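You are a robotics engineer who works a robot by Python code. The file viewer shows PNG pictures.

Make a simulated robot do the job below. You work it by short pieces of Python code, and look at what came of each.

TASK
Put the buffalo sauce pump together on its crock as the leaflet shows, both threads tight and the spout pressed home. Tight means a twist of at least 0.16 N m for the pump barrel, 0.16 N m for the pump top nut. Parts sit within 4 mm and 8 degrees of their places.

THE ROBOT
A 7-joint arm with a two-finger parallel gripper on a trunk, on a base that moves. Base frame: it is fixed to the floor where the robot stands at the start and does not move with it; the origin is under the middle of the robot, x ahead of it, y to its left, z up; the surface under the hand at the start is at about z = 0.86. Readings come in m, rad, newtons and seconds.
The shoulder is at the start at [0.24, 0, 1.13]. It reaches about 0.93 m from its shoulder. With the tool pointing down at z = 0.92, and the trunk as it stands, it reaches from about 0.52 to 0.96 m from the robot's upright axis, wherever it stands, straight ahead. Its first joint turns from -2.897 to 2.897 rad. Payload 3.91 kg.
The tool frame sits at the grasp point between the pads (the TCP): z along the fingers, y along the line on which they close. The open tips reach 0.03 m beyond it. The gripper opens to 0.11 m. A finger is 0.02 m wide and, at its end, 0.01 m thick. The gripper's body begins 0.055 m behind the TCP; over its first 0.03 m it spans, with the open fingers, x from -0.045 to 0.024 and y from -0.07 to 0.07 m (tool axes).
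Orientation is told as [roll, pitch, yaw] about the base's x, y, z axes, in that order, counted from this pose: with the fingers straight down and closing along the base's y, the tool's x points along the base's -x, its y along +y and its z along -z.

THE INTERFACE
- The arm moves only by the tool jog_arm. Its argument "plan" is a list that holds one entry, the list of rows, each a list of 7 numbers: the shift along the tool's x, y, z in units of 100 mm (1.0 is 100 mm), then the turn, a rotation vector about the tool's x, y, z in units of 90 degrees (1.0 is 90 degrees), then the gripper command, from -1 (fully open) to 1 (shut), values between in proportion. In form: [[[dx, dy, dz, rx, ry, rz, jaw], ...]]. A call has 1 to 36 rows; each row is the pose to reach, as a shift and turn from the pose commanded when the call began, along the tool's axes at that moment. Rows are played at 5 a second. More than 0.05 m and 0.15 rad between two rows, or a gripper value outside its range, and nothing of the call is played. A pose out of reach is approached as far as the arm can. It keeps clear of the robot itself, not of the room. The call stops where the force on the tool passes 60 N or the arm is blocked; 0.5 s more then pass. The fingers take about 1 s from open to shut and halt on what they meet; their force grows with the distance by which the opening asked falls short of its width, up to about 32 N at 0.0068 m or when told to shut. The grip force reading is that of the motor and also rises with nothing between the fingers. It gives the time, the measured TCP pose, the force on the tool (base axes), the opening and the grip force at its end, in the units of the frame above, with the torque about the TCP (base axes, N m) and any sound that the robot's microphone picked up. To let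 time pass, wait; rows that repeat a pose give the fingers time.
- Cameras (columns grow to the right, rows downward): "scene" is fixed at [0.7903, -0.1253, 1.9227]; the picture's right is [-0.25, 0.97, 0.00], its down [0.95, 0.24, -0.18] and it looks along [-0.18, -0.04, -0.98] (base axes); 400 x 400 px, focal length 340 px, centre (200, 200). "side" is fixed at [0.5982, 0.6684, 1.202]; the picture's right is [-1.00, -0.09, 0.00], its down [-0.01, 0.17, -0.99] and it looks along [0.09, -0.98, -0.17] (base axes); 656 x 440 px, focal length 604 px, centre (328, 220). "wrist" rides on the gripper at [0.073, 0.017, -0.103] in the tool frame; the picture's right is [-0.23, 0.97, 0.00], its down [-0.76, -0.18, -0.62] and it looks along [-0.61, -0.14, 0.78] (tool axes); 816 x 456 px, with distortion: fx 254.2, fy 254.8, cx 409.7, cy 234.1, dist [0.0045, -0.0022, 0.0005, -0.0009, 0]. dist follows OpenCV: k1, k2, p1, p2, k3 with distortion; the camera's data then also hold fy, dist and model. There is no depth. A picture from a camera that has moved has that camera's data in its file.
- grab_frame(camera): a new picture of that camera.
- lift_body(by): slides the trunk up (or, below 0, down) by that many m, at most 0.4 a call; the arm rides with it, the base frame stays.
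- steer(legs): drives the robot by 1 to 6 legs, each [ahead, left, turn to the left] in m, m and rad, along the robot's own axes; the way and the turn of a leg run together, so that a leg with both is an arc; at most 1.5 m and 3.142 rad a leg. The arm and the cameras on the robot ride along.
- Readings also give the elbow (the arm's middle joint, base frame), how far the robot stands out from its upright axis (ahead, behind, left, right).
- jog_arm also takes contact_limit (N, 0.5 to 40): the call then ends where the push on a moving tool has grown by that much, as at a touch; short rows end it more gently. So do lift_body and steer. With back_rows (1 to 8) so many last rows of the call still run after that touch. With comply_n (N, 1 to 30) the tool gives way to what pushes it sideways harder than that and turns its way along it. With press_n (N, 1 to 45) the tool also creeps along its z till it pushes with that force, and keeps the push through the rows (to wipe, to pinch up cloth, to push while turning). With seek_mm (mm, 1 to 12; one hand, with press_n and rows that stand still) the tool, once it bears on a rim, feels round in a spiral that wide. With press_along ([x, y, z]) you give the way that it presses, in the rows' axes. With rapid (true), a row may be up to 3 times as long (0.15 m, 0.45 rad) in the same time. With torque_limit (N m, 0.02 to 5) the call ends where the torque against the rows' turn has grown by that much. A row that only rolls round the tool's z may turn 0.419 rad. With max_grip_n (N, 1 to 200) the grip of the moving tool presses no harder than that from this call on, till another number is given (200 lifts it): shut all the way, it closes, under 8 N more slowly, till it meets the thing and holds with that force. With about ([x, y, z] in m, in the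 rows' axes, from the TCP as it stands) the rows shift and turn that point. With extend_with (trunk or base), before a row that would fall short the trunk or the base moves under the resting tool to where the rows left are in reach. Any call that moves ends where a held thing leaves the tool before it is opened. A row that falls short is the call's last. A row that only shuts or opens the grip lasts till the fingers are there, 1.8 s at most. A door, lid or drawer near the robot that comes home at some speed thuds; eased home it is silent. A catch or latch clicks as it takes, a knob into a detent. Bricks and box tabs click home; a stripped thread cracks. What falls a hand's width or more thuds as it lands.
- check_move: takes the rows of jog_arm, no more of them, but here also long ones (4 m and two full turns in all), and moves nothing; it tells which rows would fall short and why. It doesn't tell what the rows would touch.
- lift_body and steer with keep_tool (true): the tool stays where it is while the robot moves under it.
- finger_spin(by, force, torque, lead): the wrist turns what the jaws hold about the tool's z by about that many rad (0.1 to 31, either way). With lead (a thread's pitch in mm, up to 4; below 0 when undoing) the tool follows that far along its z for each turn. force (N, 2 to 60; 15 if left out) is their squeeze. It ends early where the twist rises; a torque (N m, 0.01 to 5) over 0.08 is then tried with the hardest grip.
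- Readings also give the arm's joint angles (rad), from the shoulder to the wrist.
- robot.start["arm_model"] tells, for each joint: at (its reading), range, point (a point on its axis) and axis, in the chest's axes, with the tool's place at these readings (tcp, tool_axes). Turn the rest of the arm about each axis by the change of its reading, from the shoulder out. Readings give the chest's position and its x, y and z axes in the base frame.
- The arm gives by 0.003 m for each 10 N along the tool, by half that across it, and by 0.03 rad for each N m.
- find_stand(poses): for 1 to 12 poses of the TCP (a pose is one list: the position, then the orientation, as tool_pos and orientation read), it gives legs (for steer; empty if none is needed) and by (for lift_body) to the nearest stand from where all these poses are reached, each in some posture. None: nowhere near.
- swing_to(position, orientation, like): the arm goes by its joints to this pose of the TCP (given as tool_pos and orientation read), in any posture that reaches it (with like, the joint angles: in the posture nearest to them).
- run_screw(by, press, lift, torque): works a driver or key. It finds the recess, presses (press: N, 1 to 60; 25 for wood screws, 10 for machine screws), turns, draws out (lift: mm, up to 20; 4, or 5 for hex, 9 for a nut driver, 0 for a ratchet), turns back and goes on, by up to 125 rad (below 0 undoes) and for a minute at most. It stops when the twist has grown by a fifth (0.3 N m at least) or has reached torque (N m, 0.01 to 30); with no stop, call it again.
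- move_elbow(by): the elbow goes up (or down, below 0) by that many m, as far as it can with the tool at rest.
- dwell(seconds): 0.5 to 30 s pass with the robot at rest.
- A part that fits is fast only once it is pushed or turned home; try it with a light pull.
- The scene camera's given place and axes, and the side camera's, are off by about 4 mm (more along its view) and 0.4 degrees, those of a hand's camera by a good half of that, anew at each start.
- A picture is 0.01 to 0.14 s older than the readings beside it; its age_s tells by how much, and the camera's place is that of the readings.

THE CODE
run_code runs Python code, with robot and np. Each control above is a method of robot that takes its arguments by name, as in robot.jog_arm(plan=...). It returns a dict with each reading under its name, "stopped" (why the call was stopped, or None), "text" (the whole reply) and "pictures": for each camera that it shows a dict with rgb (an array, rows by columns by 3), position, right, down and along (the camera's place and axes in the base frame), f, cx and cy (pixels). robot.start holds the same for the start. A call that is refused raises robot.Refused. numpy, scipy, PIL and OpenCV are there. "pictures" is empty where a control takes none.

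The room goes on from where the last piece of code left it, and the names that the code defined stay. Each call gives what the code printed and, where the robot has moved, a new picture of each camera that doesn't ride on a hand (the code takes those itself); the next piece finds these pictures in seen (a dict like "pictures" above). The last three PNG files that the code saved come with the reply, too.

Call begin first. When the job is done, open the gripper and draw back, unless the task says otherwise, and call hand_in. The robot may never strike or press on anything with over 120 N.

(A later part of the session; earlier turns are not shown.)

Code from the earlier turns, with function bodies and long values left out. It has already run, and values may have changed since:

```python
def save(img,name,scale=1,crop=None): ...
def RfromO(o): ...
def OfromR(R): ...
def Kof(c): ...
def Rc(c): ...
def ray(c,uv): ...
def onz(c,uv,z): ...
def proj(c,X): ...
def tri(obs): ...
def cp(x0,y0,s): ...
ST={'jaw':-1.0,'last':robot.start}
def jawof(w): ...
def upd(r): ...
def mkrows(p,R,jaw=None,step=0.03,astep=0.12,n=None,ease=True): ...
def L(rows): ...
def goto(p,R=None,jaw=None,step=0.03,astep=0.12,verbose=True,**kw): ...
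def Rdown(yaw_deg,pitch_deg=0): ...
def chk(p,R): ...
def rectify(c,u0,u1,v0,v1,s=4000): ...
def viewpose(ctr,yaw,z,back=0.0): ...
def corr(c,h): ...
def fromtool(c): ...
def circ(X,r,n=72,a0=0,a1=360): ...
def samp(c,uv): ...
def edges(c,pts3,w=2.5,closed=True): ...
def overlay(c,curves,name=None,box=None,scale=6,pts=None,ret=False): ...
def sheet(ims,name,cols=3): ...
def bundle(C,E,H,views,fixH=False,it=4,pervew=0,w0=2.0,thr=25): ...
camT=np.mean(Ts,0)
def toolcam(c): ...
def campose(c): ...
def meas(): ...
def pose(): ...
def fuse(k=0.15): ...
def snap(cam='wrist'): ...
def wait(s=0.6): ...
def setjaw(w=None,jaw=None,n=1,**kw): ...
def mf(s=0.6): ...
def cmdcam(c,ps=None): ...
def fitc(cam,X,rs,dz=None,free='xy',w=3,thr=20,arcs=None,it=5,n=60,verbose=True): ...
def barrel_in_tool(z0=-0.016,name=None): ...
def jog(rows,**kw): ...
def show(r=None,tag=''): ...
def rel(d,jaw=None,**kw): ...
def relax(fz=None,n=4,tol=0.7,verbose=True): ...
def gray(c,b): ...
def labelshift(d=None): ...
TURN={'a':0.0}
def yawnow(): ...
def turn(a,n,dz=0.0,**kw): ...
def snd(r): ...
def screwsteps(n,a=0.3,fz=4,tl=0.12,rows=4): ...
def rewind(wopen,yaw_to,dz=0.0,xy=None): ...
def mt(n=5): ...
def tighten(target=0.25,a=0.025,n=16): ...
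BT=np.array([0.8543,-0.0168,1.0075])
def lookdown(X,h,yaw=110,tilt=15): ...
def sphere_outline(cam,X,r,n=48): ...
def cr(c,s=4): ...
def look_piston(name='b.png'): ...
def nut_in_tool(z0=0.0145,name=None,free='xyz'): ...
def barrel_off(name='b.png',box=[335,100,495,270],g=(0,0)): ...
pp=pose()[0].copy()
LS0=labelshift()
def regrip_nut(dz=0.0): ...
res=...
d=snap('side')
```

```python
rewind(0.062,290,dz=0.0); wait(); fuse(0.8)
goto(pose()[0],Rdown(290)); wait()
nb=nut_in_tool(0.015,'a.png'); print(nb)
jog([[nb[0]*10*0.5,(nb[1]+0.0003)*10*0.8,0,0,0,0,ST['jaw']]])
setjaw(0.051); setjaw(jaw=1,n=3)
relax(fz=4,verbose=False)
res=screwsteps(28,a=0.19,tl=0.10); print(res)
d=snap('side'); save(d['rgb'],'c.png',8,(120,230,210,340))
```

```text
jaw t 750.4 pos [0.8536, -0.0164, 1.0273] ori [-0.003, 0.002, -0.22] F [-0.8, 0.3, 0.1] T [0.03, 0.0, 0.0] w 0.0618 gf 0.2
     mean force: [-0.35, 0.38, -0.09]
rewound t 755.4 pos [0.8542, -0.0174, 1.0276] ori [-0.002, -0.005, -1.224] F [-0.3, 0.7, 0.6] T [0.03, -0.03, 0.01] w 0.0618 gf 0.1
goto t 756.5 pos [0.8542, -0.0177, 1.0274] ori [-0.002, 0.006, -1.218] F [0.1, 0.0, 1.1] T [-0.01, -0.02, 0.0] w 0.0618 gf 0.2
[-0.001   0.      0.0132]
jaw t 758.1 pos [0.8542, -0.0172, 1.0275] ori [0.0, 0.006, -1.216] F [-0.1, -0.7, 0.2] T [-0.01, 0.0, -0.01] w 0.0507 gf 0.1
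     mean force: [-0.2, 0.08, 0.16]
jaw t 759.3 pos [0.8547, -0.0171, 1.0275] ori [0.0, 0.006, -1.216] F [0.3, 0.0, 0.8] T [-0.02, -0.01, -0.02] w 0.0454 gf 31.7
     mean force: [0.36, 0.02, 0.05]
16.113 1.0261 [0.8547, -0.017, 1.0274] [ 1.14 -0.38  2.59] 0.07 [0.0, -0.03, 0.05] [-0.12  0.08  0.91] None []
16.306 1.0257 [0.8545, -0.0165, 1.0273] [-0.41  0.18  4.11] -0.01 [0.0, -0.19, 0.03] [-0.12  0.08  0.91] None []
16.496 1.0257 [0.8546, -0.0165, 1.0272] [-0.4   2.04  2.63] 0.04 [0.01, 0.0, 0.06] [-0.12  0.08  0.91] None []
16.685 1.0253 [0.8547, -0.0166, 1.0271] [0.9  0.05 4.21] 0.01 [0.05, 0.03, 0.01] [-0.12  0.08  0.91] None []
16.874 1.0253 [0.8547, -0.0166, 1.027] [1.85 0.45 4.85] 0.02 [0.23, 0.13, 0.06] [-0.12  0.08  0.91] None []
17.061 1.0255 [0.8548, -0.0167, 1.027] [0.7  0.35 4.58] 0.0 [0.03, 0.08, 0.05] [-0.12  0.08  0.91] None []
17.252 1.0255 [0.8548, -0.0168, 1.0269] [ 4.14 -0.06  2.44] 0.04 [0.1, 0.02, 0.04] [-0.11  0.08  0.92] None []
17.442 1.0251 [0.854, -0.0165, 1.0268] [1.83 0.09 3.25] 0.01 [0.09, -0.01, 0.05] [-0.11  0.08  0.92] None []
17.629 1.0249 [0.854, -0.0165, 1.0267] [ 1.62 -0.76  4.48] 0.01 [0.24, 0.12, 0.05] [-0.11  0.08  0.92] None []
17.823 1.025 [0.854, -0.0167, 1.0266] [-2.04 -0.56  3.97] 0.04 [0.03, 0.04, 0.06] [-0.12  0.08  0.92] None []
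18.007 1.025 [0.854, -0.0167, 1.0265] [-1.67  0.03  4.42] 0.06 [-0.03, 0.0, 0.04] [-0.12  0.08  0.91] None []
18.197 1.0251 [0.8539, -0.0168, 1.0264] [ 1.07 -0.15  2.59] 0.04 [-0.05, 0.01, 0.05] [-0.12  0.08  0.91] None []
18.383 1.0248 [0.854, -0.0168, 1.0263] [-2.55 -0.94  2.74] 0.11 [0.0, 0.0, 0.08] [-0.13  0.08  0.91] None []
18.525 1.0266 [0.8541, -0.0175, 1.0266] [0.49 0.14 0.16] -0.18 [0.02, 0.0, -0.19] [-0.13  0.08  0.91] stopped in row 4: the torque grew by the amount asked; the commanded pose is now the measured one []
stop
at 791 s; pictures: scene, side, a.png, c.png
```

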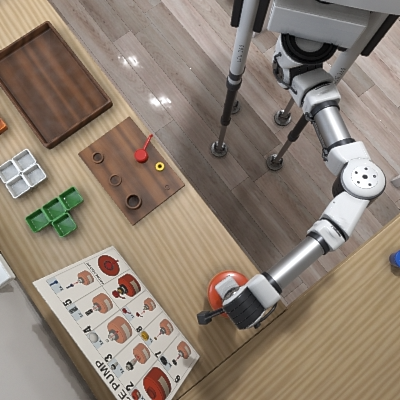

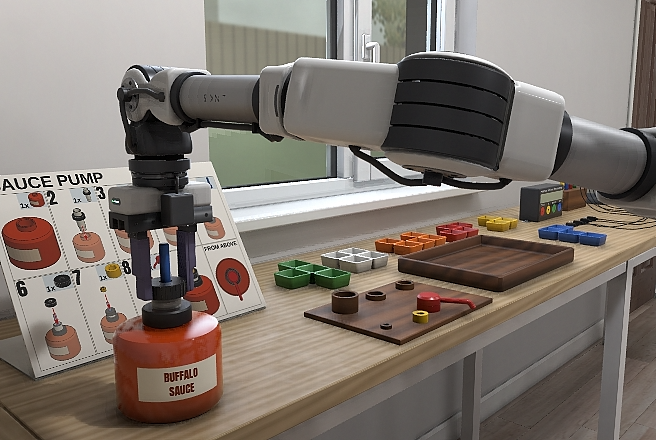

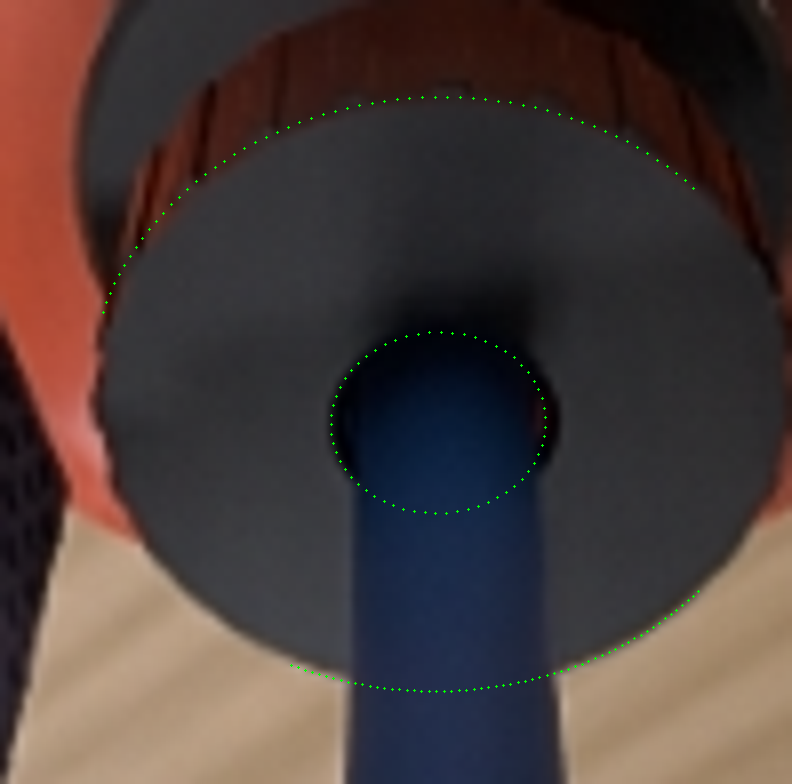

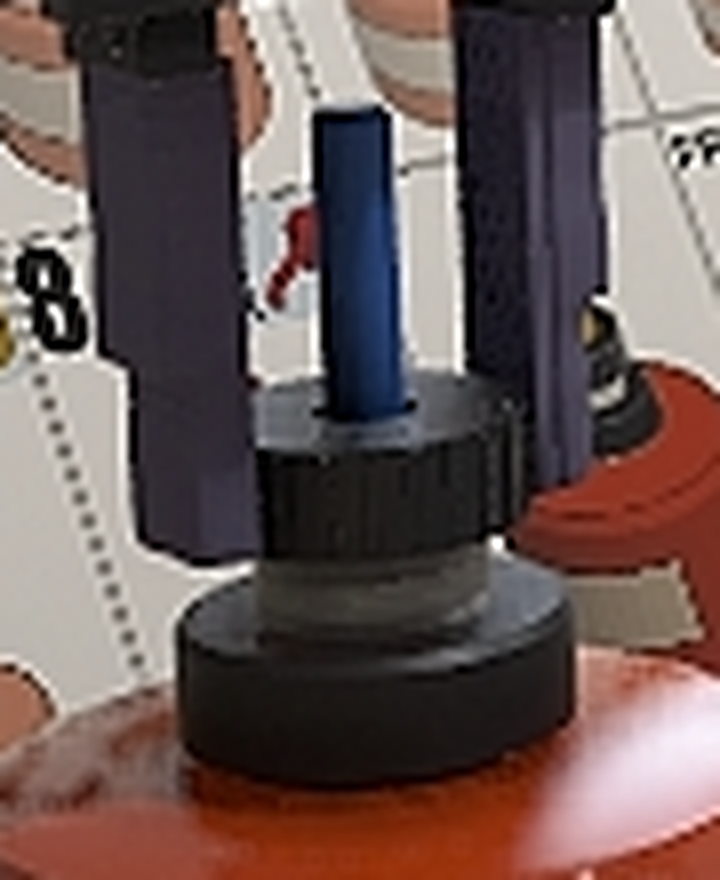

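```python
r=turn(0.012,1); print(mt(3))
relax(fz=4,n=4,verbose=False)
tighten(0.245,a=0.02,n=20)
print(mt(6))
```

```text
(-0.037, array([ 0.7067, -0.2967,  2.1533]))
18.537 0.23 0.207 [0.205  1.59   4.3675] [-0.13  0.08  0.9 ] None []
18.554 0.2 0.198 [ 0.6   -0.205  4.165] [-0.15  0.08  0.9 ] None []
18.576 0.26 0.212 [ 0.735 -0.055  2.465] [-0.16  0.08  0.89] None []
18.594 0.24 0.245 [ 0.815  -0.0325  2.3775] [-0.18  0.09  0.88] None []
(0.223, array([ 0.78, -0.04,  2.5 ]))
at 810 s; pictures: scene, side
```

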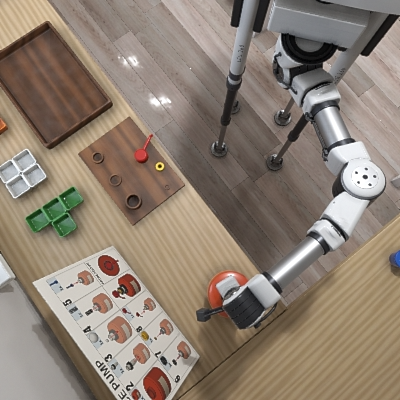

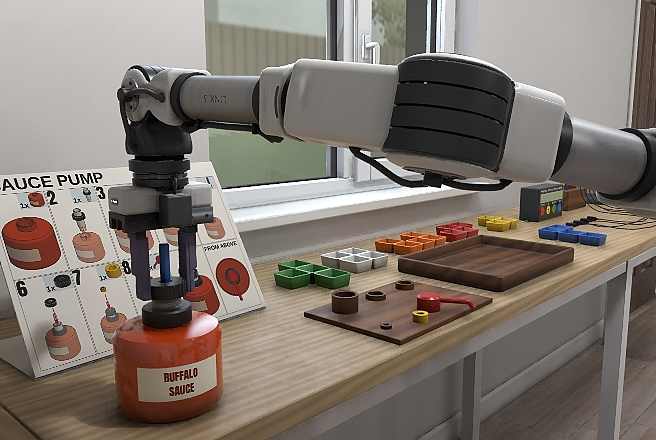

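```python
tighten(0.25,a=0.02,n=2); print(mt(6))
setjaw(0.064,n=3); print(mf())
goto(pose()[0]+[0,0,0.085],step=0.008); fuse(0.6)
goto([*BT[:2],1.11],Rdown(110)); wait()
c=snap(); cam=cmdcam(c); print(pose()[0],campose(c)[0])
Y,r_,cu=fitc(cam,[*BT[:2],1.012],[0.0237],free='xyz',w=3,thr=10)
overlay(cam,cu+[circ([*Y[:2],1.0603],0.0045,20)],'b.png',box=[355,70,475,220],scale=7)
d=snap('side'); save(d['rgb'],'c.png',8,(120,230,210,340))
```

```text
18.614 0.28 0.227 [ 0.7675 -0.1075  2.5875] [-0.22  0.09  0.85] None []
18.63 0.28 0.232 [ 0.475  -0.2475  2.6225] [-0.24  0.09  0.84] None []
(0.22, array([ 0.48  , -0.2483,  2.345 ]))
jaw t 819.3 pos [0.8546, -0.0166, 1.0252] ori [0.001, -0.001, 2.33] F [-0.7, 0.0, 0.3] T [0.03, 0.04, 0.01] w 0.0642 gf 0.0
     mean force: [0.24, 0.08, 0.51]
[ 0.01 -0.01  0.58]
goto t 822.6 pos [0.8547, -0.0191, 1.1098] ori [0.001, -0.001, 2.332] F [0.0, 0.0, -0.2] T [-0.01, 0.01, 0.04] w 0.0642 gf 0.2
goto t 823.9 pos [0.8546, -0.0154, 1.1087] ori [-0.003, 0.002, 1.921] F [0.5, -0.3, -0.1] T [0.02, 0.04, 0.0] w 0.0642 gf 0.1
[ 0.8543 -0.0168  1.11  ] [ 0.8544 -0.0169  1.1108]
fit [ 0.854  -0.0181  1.0135] [0.0237] med 0.32 n 55
at 824 s; pictures: scene, side, b.png, c.png
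```

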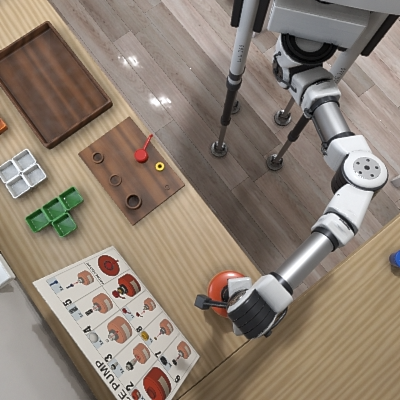

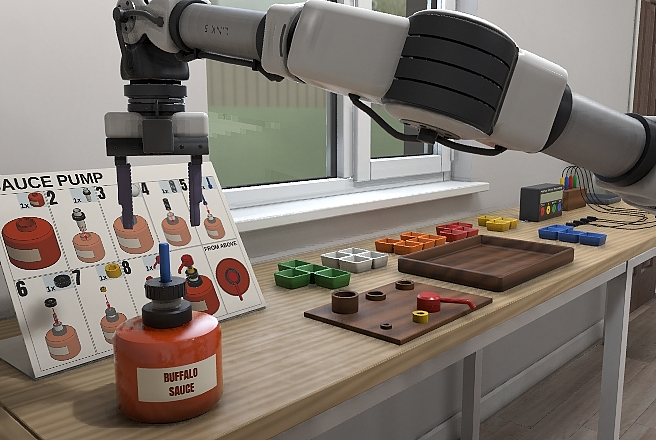

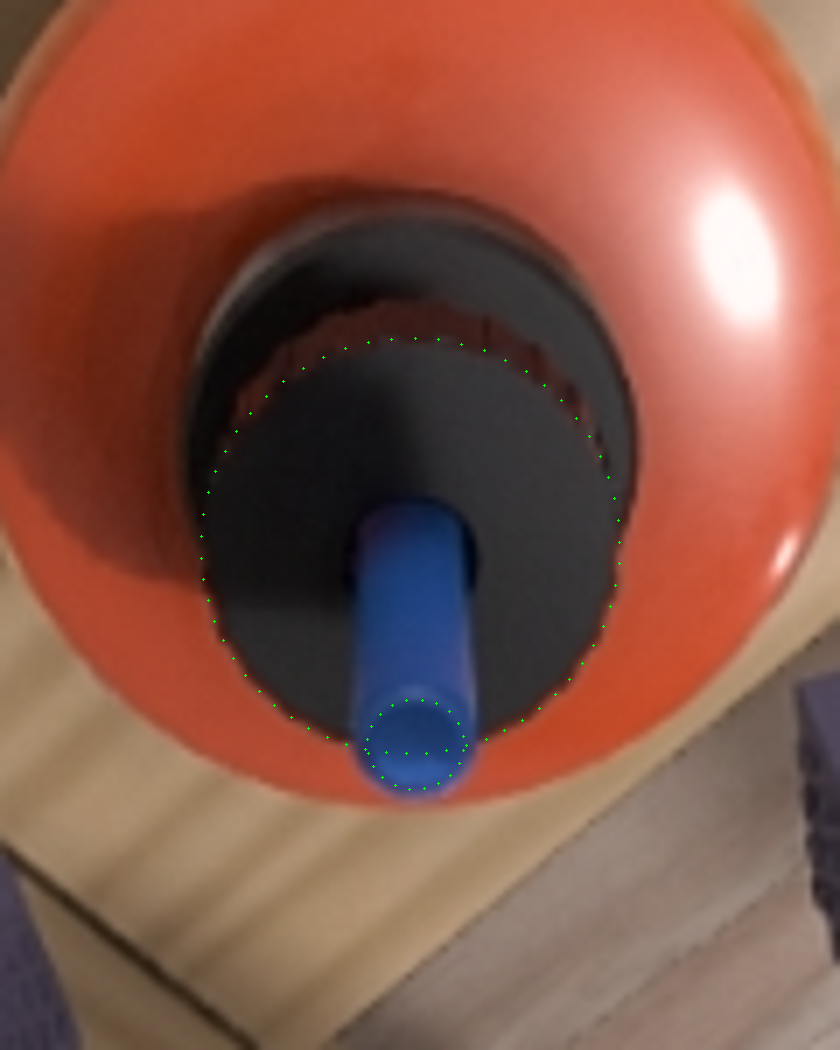

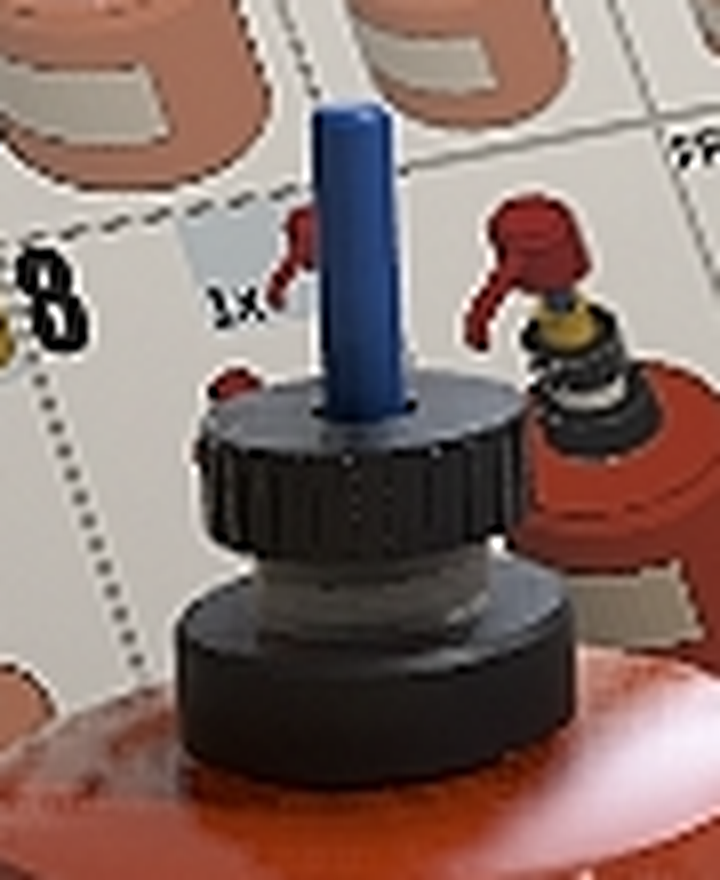

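```python
goto([*BT[:2],1.027],Rdown(110),step=0.005,contact_limit=4); wait()
for i in range(2):
    nb=nut_in_tool(0.015,'a.png'); print(nb)
    jog([[nb[0]*10*0.4,(nb[1]+0.0003)*10*0.8,0,0,0,0,ST['jaw']]]); wait()
setjaw(0.051); setjaw(jaw=1,n=3)
relax(fz=8,n=6,verbose=False); print(mt(4))
TURN['a']=0
for i in range(10):
    r=turn(0.02,1); t,f=mt(6); ls=labelshift(); print(round(TURN['a'],3),r['torque'][2],t,f,ls,snd(r))
    if t>=0.275 or abs(ls[0])>1.5: break
```

```text
goto t 828.3 pos [0.8545, -0.0155, 1.0272] ori [-0.003, 0.001, 1.926] F [0.2, -0.8, 0.1] T [0.03, 0.0, 0.02] w 0.0642 gf 0.0
[-0.0005  0.0011  0.0157]
[-0.0004  0.0001  0.0156]
jaw t 831.7 pos [0.8535, -0.0145, 1.0281] ori [-0.003, 0.001, 1.924] F [0.4, -0.1, 0.3] T [0.01, -0.01, -0.02] w 0.0513 gf 0.0
     mean force: [-0.04, -0.1, -0.1]
jaw t 833.1 pos [0.8531, -0.0146, 1.0281] ori [-0.001, 0.001, 1.924] F [-0.6, -1.2, 0.4] T [-0.02, 0.02, 0.01] w 0.0457 gf 32.0
     mean force: [-0.22, 0.02, -0.11]
(0.005, array([0.915 , 1.295 , 7.7425]))
0.009 0.26 0.272 [0.925  0.9633 7.6183] [-0.29  0.09  0.82] []
0.024 0.29 0.257 [1.2283 0.83   7.64  ] [-0.33  0.09  0.81] []
0.045 0.3 0.293 [1.1417 0.6533 7.4683] [-0.38  0.09  0.79] []
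at 853 s; pictures: scene, side, a.png
```

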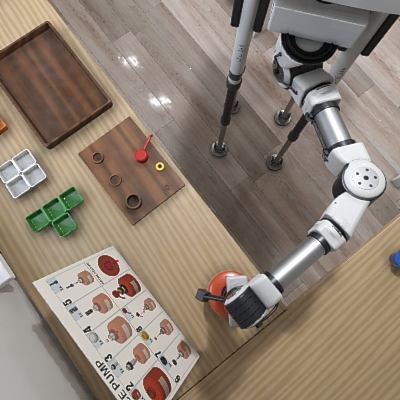

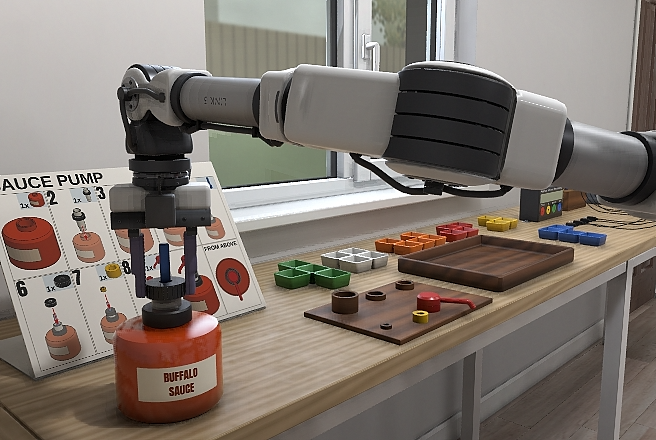

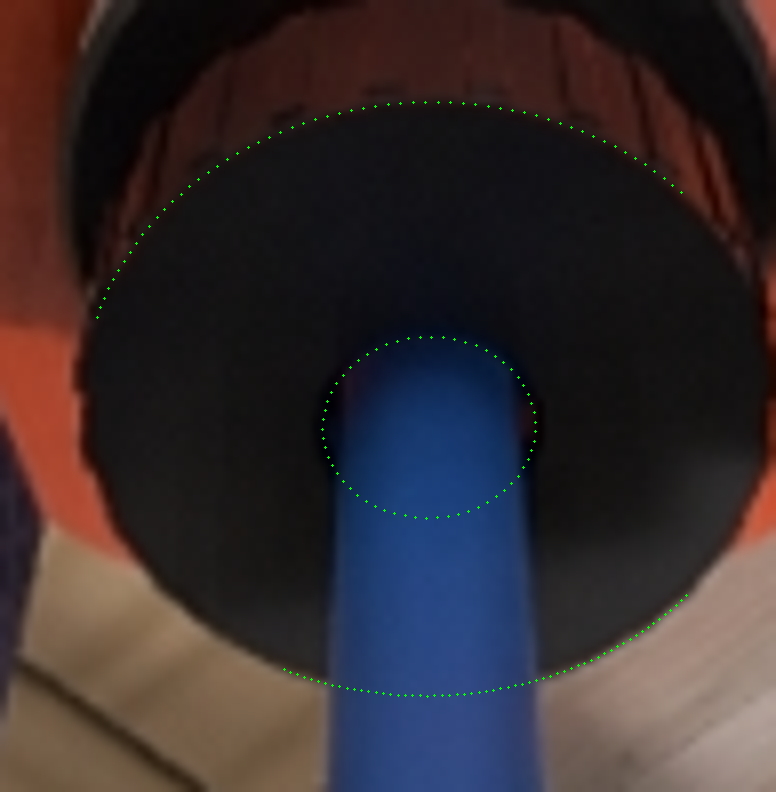

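```python
relax(fz=0,n=3,tol=1.5,verbose=False)
setjaw(0.064,n=3); print(mf())
goto(pose()[0]+[0,0,0.095],step=0.01); fuse(0.7)
goto([0.68,-0.20,1.12],Rdown(110),verbose=False)
Xy=np.array([0.5294,-0.3189,0.885])
goto([*Xy[:2],1.0],Rdown(110),jaw=jawof(0.044),verbose=False); fuse(0.7)
goto([*Xy[:2],0.925],Rdown(110)); wait(); fuse(0.4)
c=snap(); cam=cmdcam(c); print(pose()[0],campose(c)[0],OfromR(campose(c)[1]))
Y,r_,cu=fitc(cam,Xy,[0.013,0.0066],free='xyz',w=3)
Y,r_,cu=fitc(cam,Xy,[0.013,0.0066],free='xy',w=3)
overlay(cam,cu+[circ([*Y[:2],0.8697],0.013,30)],'b.png',scale=10)
d=snap('side'); save(d['rgb'],'c.png',12,(385,270,460,335))
```

```text
jaw t 857.4 pos [0.8528, -0.015, 1.0259] ori [-0.002, 0.002, 1.859] F [-0.5, 0.2, 0.0] T [-0.01, -0.01, 0.0] w 0.0635 gf 0.1
     mean force: [0.31, 0.15, 1.02]
[0.2  0.12 0.08]
goto t 860.4 pos [0.8534, -0.015, 1.1223] ori [0.0, 0.0, 1.861] F [0.9, 0.5, -0.3] T [0.02, 0.01, -0.02] w 0.0635 gf 0.1
goto t 865.8 pos [0.5276, -0.3206, 0.9261] ori [0.001, 0.002, 1.921] F [0.6, 0.2, 0.2] T [0.03, 0.01, 0.03] w 0.0436 gf 0.1
[ 0.5288 -0.3195  0.9256] [ 0.529  -0.32    0.9268] [0.0002 0.0022 1.9208]
fit [ 0.5299 -0.3173  0.8835] [0.013  0.0066] med 0.37 n 120
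fit [ 0.53   -0.3181  0.885 ] [0.013  0.0066] med 0.36 n 120
at 866 s; pictures: scene, side, b.png, c.png
```

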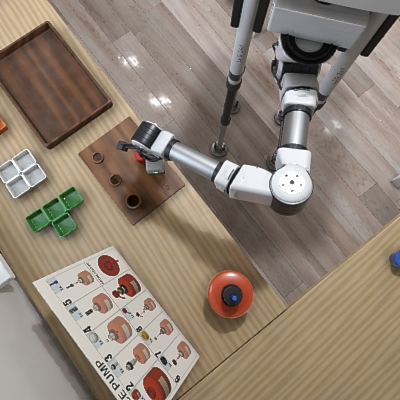

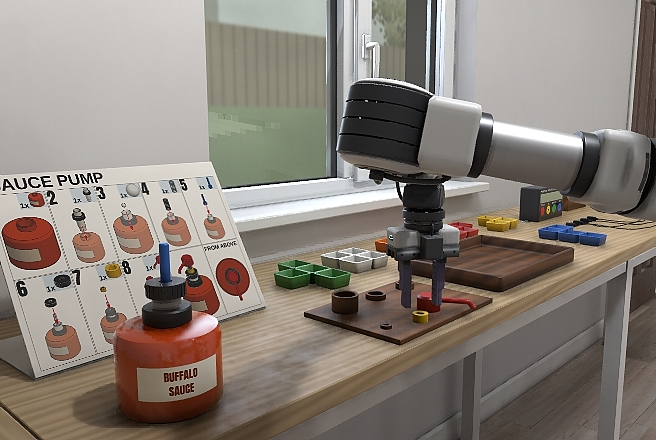

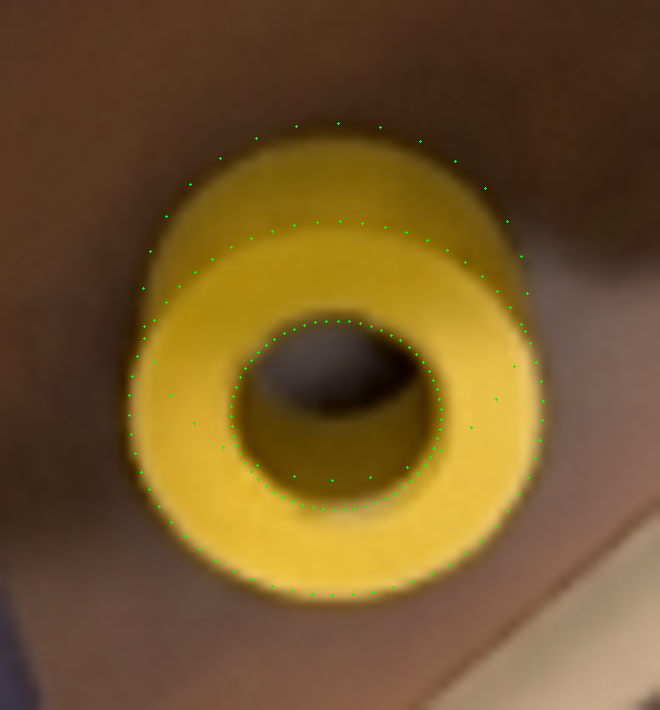

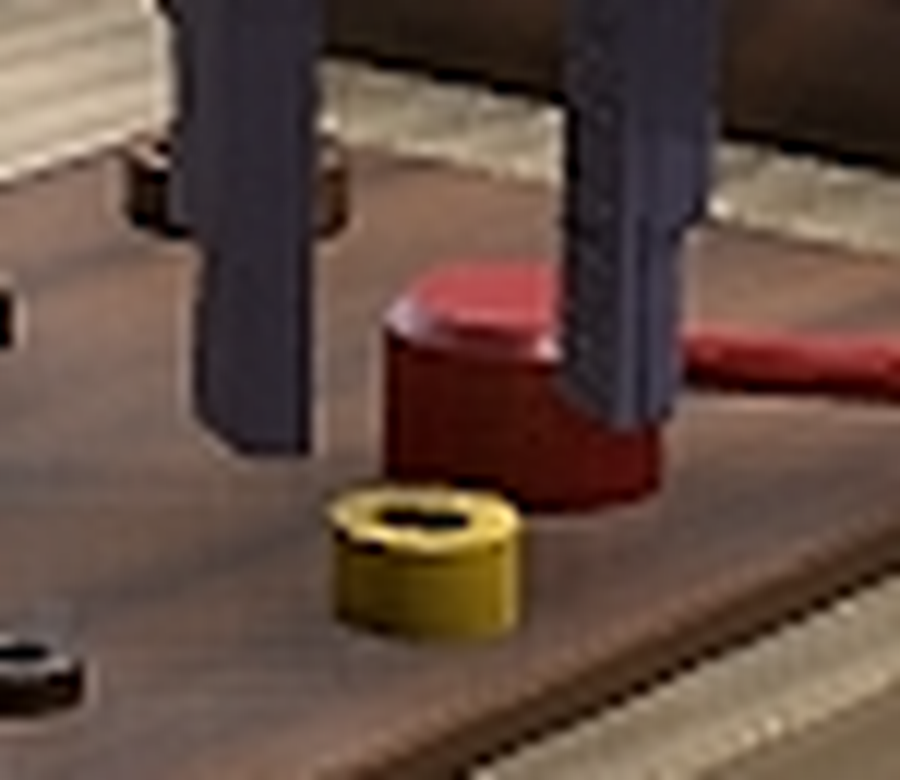

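```python
goto([*Y[:2],0.902],Rdown(110),step=0.003,contact_limit=3); print(mf())
def ring_in_tool(z0=0.0175,name=None,free='xyz',g=(0,0)):
    c=snap(); cam=cmdcam(c); pp,RR=pose(); yw=np.degrees(OfromR(RR)[2])
    Y,r_,cu=fitc(cam,pp+RR@[g[0],g[1],z0],[0.013,0.013,0.0069],free=free,w=3,thr=15,arcs=[(yw+180-65,yw+180+65),(yw-55,yw+55),(0,360)],verbose=False)
    if name: overlay(cam,cu,name,scale=10)
    return RR.T@(Y-pp)
yb=ring_in_tool(); print(yb)
for i in range(3):
    if np.hypot(yb[0],yb[1])<0.0006: break
    jog([[yb[0]*10*0.7,yb[1]*10*0.7,0,0,0,0,ST['jaw']]]); wait(); yb=ring_in_tool(yb[2]); print(yb,ST['last']['orientation'])
setjaw(0.031,n=2); setjaw(0.020,n=3); print(mf()); yb=ring_in_tool(yb[2]); print(yb)
p0=pose()[0].copy()
for dz in (0.004,0.015,0.04):
    r=goto(p0+[0,0,dz],step=0.003); yb=ring_in_tool(yb[2],'a.png'); print(yb)
    if r['stopped']: break
d=snap('side'); save(d['rgb'],'c.png',12,(385,260,460,335))
```

```text
goto t 868.4 pos [0.531, -0.3168, 0.9028] ori [0.001, 0.004, 1.921] F [0.2, 0.3, 0.5] T [0.01, -0.01, 0.01] w 0.0436 gf 0.0
[-0.06 -0.09 -0.13]
[0.0002 0.0014 0.0176]
[0.0002 0.0005 0.0177] [0.001, 0.004, 1.921]
jaw t 870.8 pos [0.5295, -0.3181, 0.9035] ori [0.001, 0.004, 1.921] F [-0.3, 0.0, 0.6] T [0.0, 0.02, 0.02] w 0.0306 gf 0.0
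     mean force: [-0.13, -0.09, 0.02]
jaw t 872.0 pos [0.5295, -0.3181, 0.9035] ori [0.001, 0.004, 1.921] F [0.6, -0.3, 0.3] T [-0.01, -0.02, -0.02] w 0.0241 gf 18.8
     mean force: [0.21, 0.11, 0.01]
[ 0.16  0.36 -0.04]
[ 0.0002 -0.0001  0.0176]
goto t 873.3 pos [0.5289, -0.3175, 0.9056] ori [0.001, 0.004, 1.921] F [0.3, 0.7, -0.1] T [0.0, 0.01, 0.0] w 0.0241 gf 18.2
[0.0004 0.     0.0173]
goto t 874.5 pos [0.5297, -0.318, 0.9175] ori [0.001, 0.004, 1.921] F [-0.7, 1.5, 0.3] T [-0.04, 0.03, 0.01] w 0.0241 gf 19.0
[0.003  0.0004 0.0139]
goto t 876.6 pos [0.5283, -0.3162, 0.9426] ori [0.001, 0.004, 1.921] F [-0.6, -1.1, 0.4] T [0.02, -0.04, 0.03] w 0.0241 gf 18.8
[-0.0002 -0.0001  0.0182]
at 877 s; pictures: scene, side, a.png, c.png
```

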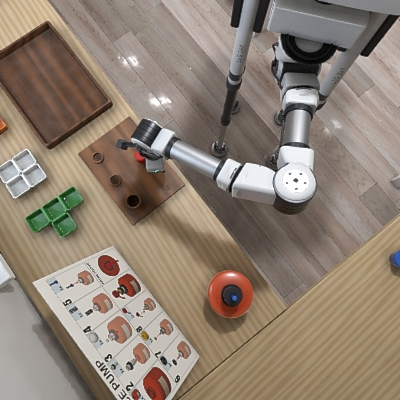

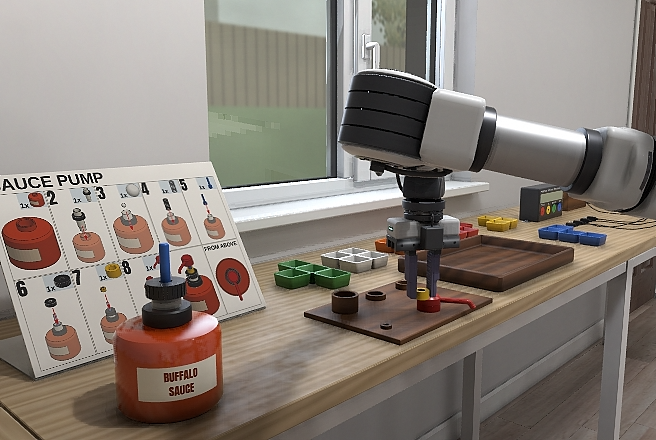

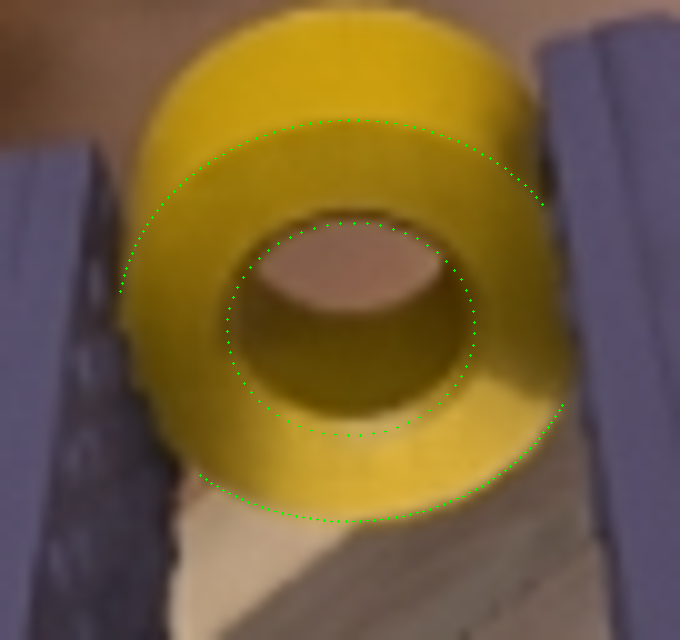

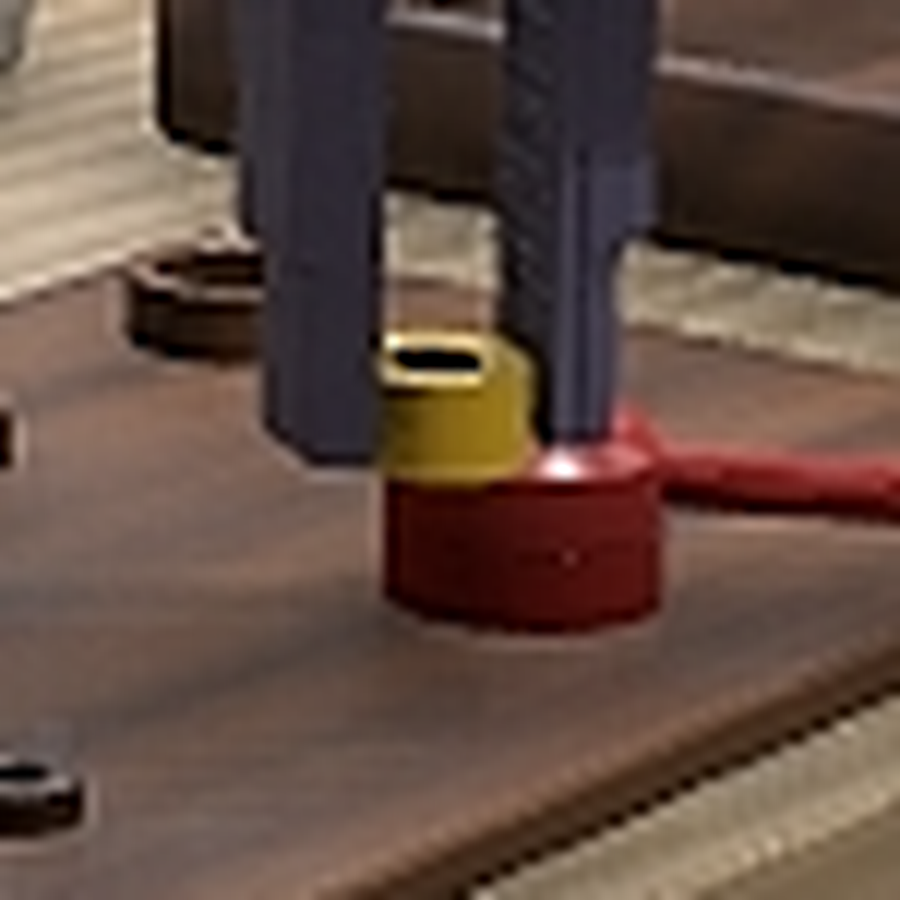

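```python
r=goto([p0[0],p0[1],1.05],step=0.012)
if not r['stopped']: r=goto([0.70,-0.18,1.135],step=0.018)
if not r['stopped']: r=goto([0.854,-0.0165,1.135],Rdown(110),step=0.018)
wait(); fuse(0.7)
NT=np.array([0.854,-0.0168,1.0122])
def nut_off(name='b.png',box=[355,60,475,230],span=130,g=None):
    c=snap(); cam=cmdcam(c); pp,RR=pose(); yw=np.degrees(OfromR(RR)[2])+180
    X0=NT.copy()
    if g is not None: X0[:2]=(pp+RR@[g[0],g[1],0])[:2]
    Y,r_,cu=fitc(cam,X0,[0.0237],free='xy',w=3.5,arcs=[(yw-span,yw+span)],verbose=False,thr=10)
    overlay(cam,cu+[circ([*Y[:2],1.0603],0.0045,20)],name,box=box,scale=6); return RR.T@(Y-pp)
print(nut_off('a.png'))
goto([0.854,-0.0168,1.098],Rdown(110),step=0.004); wait()
o=nut_off('b.png',span=105); print(o,ST['last']['orientation'],ring_in_tool(0.0176,free='xy'))
d=snap('side'); save(d['rgb'],'c.png',10,(130,210,200,310))
```

```text
goto t 878.8 pos [0.53, -0.3173, 1.0486] ori [0.001, 0.004, 1.921] F [0.5, -0.5, 0.6] T [-0.02, 0.01, -0.04] w 0.0241 gf 18.9
goto t 882.0 pos [0.701, -0.1793, 1.1361] ori [0.003, 0.004, 1.921] F [0.4, 0.3, -0.6] T [0.01, 0.03, -0.01] w 0.0241 gf 19.2
goto t 885.1 pos [0.8541, -0.0148, 1.1356] ori [0.001, 0.004, 1.921] F [-0.1, 0.7, -0.1] T [-0.03, 0.01, 0.0] w 0.0241 gf 18.7
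[0.0014 0.0003 0.1232]
goto t 888.1 pos [0.8552, -0.0152, 1.0965] ori [-0.001, -0.007, 1.922] F [0.5, -0.5, 0.4] T [-0.02, 0.0, -0.05] w 0.0241 gf 18.6
[-0.0002  0.0003  0.0858] [-0.001, -0.007, 1.922] [ 0.0001 -0.0001  0.0176]
at 889 s; pictures: scene, side, a.png, b.png, c.png
```

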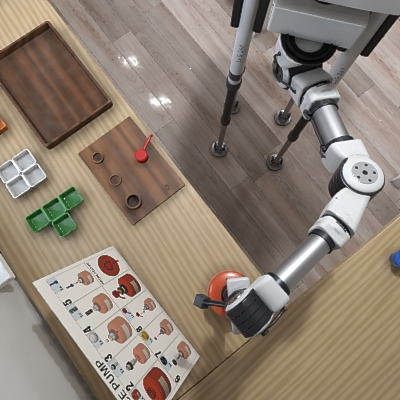

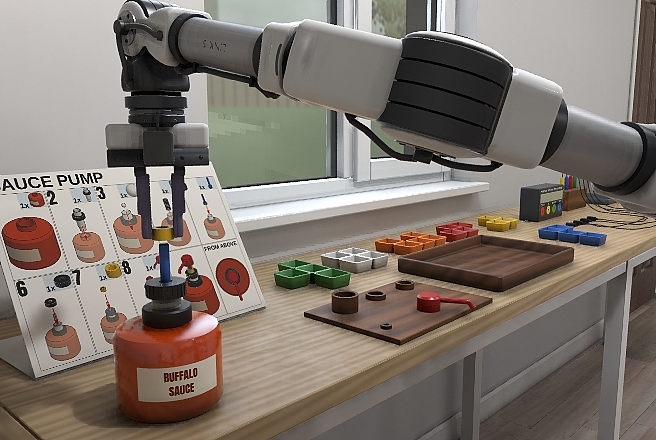

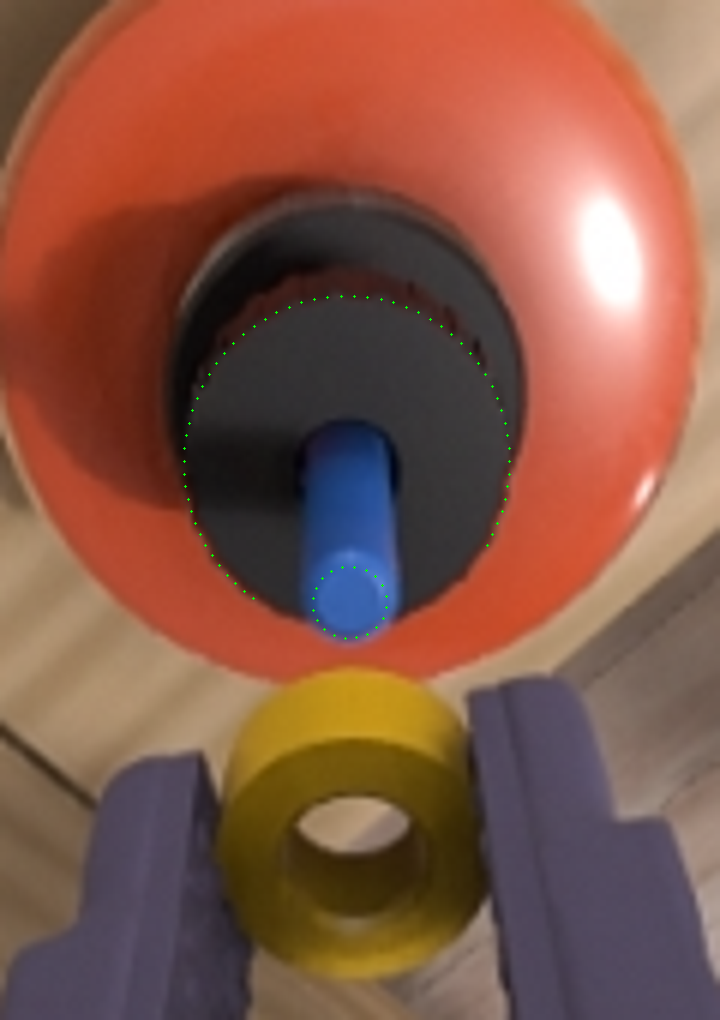

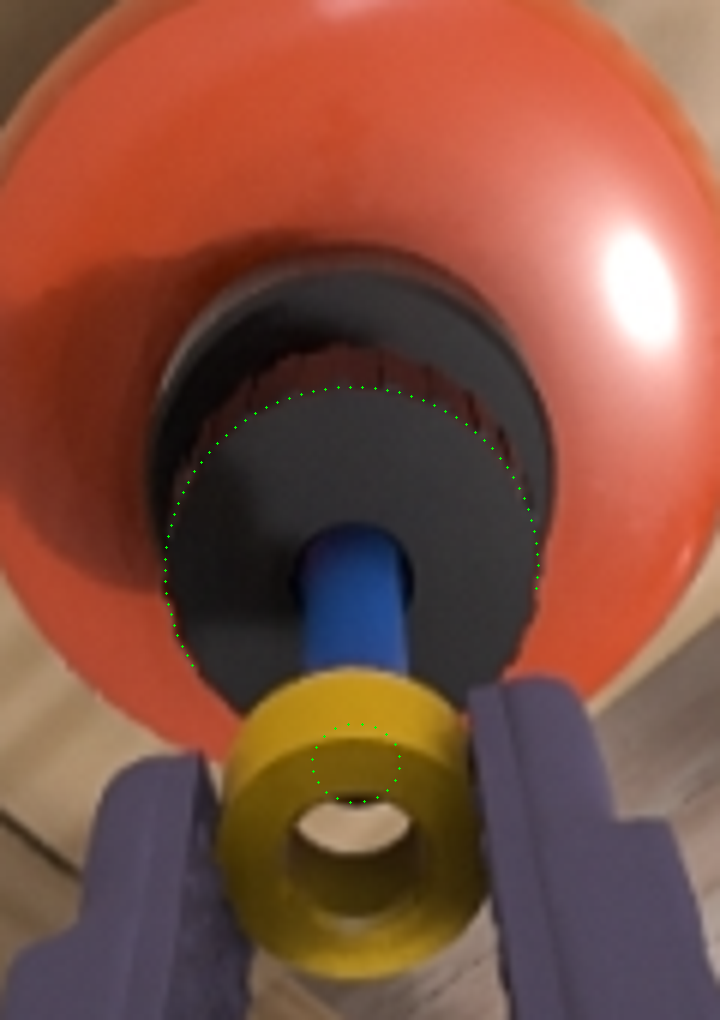

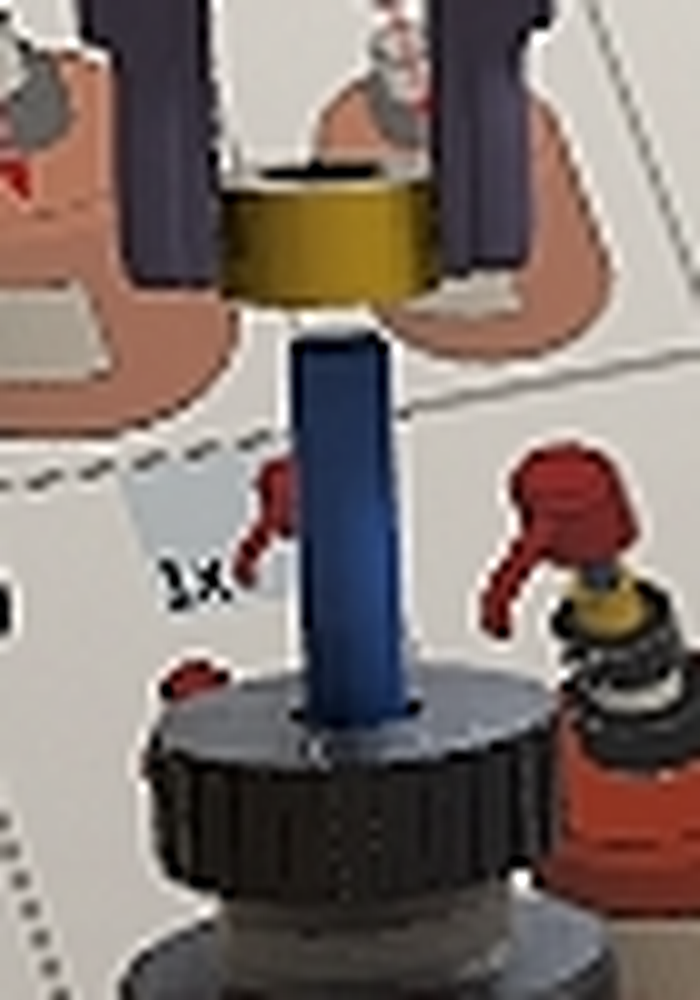

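```python
jog([[-0.002,0.006,0,0,0,0,ST['jaw']]]); wait()
print(nut_off('a.png',span=105))
pp=pose()[0].copy()
r=goto([pp[0],pp[1],1.080],step=0.0008,contact_limit=2.5); print(mf())
print(nut_off('a.png',span=95,box=[355,90,475,240]))
if not r['stopped']:
    relax(n=2)
    pp=pose()[0].copy()
    r=goto([pp[0],pp[1],1.040],step=0.0015,contact_limit=3); print(mf())
c=snap(); save(c['rgb'],'b.png',6,(345,110,485,270))
d=snap('side'); save(d['rgb'],'c.png',10,(130,225,200,325))
```

```text
[-0.0001 -0.0009  0.0858]
goto t 894.7 pos [0.8524, -0.018, 1.0796] ori [-0.001, -0.007, 1.922] F [0.3, -0.5, -0.3] T [0.0, 0.0, 0.01] w 0.0241 gf 19.5
[-0.15  0.16  0.16]
[-0.0008 -0.0019  0.0678]
   relax [ 0.8534 -0.0168  1.08  ] [ 0.    0.15 -0.16] [0.0, 0.02, -0.02]
goto t 901.8 pos [0.8523, -0.018, 1.0467] ori [-0.001, -0.007, 1.922] F [-0.1, -0.2, 0.2] T [0.0, 0.0, -0.02] w 0.0241 gf 19.2
     stopped in row 26: the force on the tool changed by as much as was asked; the commanded pose now lies on the row's line, as far along as the tool got
[0.09 0.04 0.63]
at 902 s; pictures: scene, side, a.png, b.png, c.png
```

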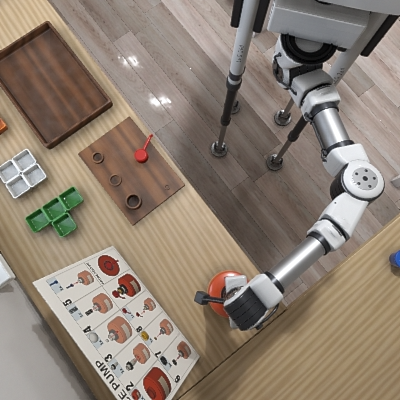

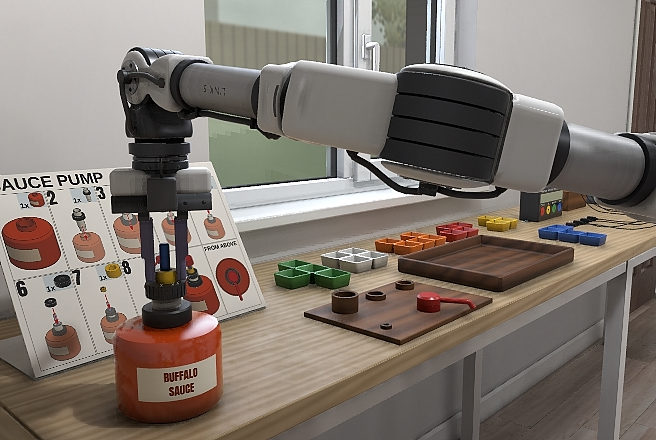

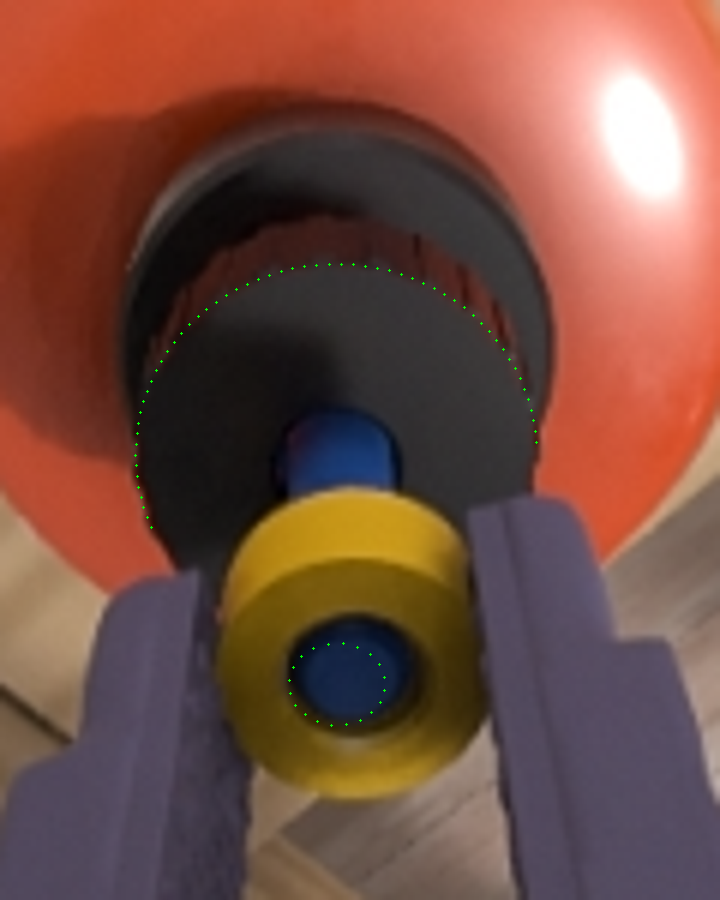

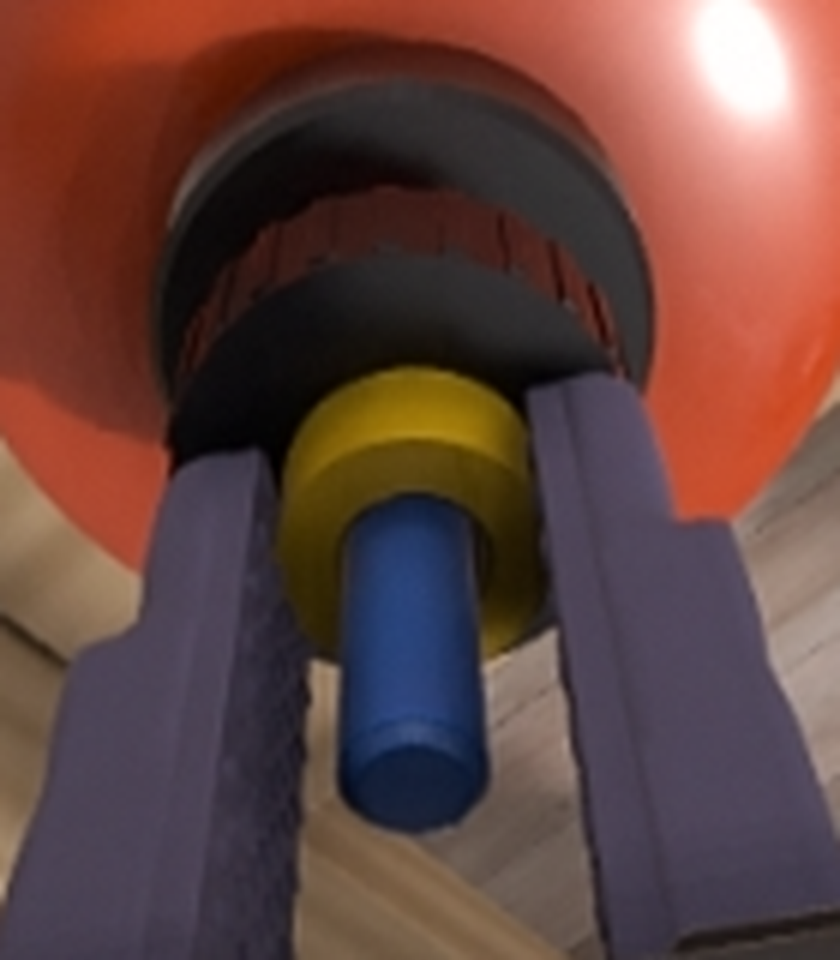

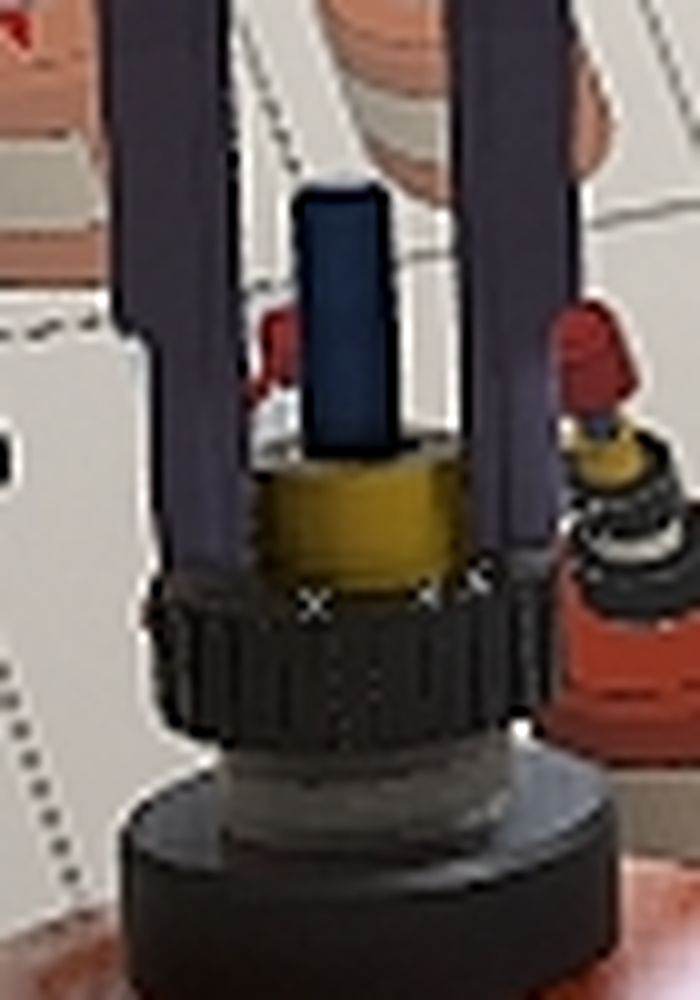

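```python
jog([[0,-0.006,0,0,0,0,ST['jaw']]])
relax(fz=3,n=5); show()
relax(fz=0.3,n=3,verbose=False)
setjaw(0.044,n=4); wait()
goto(pose()[0]+[0,0,0.07],step=0.006); wait()
c=snap(); save(c['rgb'],'b.png',6,(345,60,485,220))
d=snap('side'); save(d['rgb'],'c.png',5,(90,230,250,430))
# view of the label from the front
Rv=Rdown(-25,-35); pv=np.array([0.854,-0.017,0.91])+np.array([np.cos(np.radians(128))*0.20,np.sin(np.radians(128))*0.20,0.17])-Rv@camT
print(pv); chk(pv,Rv)
```

```text
relax [ 0.8539 -0.0166  1.0467] [0.09 0.24 0.15] [0.07, -0.02, -0.03]
   relax [ 0.8539 -0.0166  1.0459] [0.5  0.1  2.34] [-0.03, -0.05, -0.01]
 t 904.7 pos [0.8539, -0.0183, 1.0452] ori [-0.001, -0.007, 1.922] F [0.5, -0.9, 3.2] T [-0.03, -0.05, -0.01] w 0.0241 gf 18.8
     mean force: [0.5, 0.1, 2.34]
jaw t 908.1 pos [0.8542, -0.0182, 1.0454] ori [-0.001, -0.007, 1.922] F [0.1, 0.2, 0.0] T [-0.01, 0.02, 0.0] w 0.0445 gf 0.1
     mean force: [0.17, -0.1, -0.18]
goto t 911.5 pos [0.8532, -0.017, 1.118] ori [-0.001, -0.007, 1.922] F [0.0, -0.2, 0.8] T [0.01, -0.02, -0.01] w 0.0445 gf 0.1
[0.8315 0.075  1.0376]
every row is in reach
at 912 s; pictures: scene, side, b.png, c.png
```

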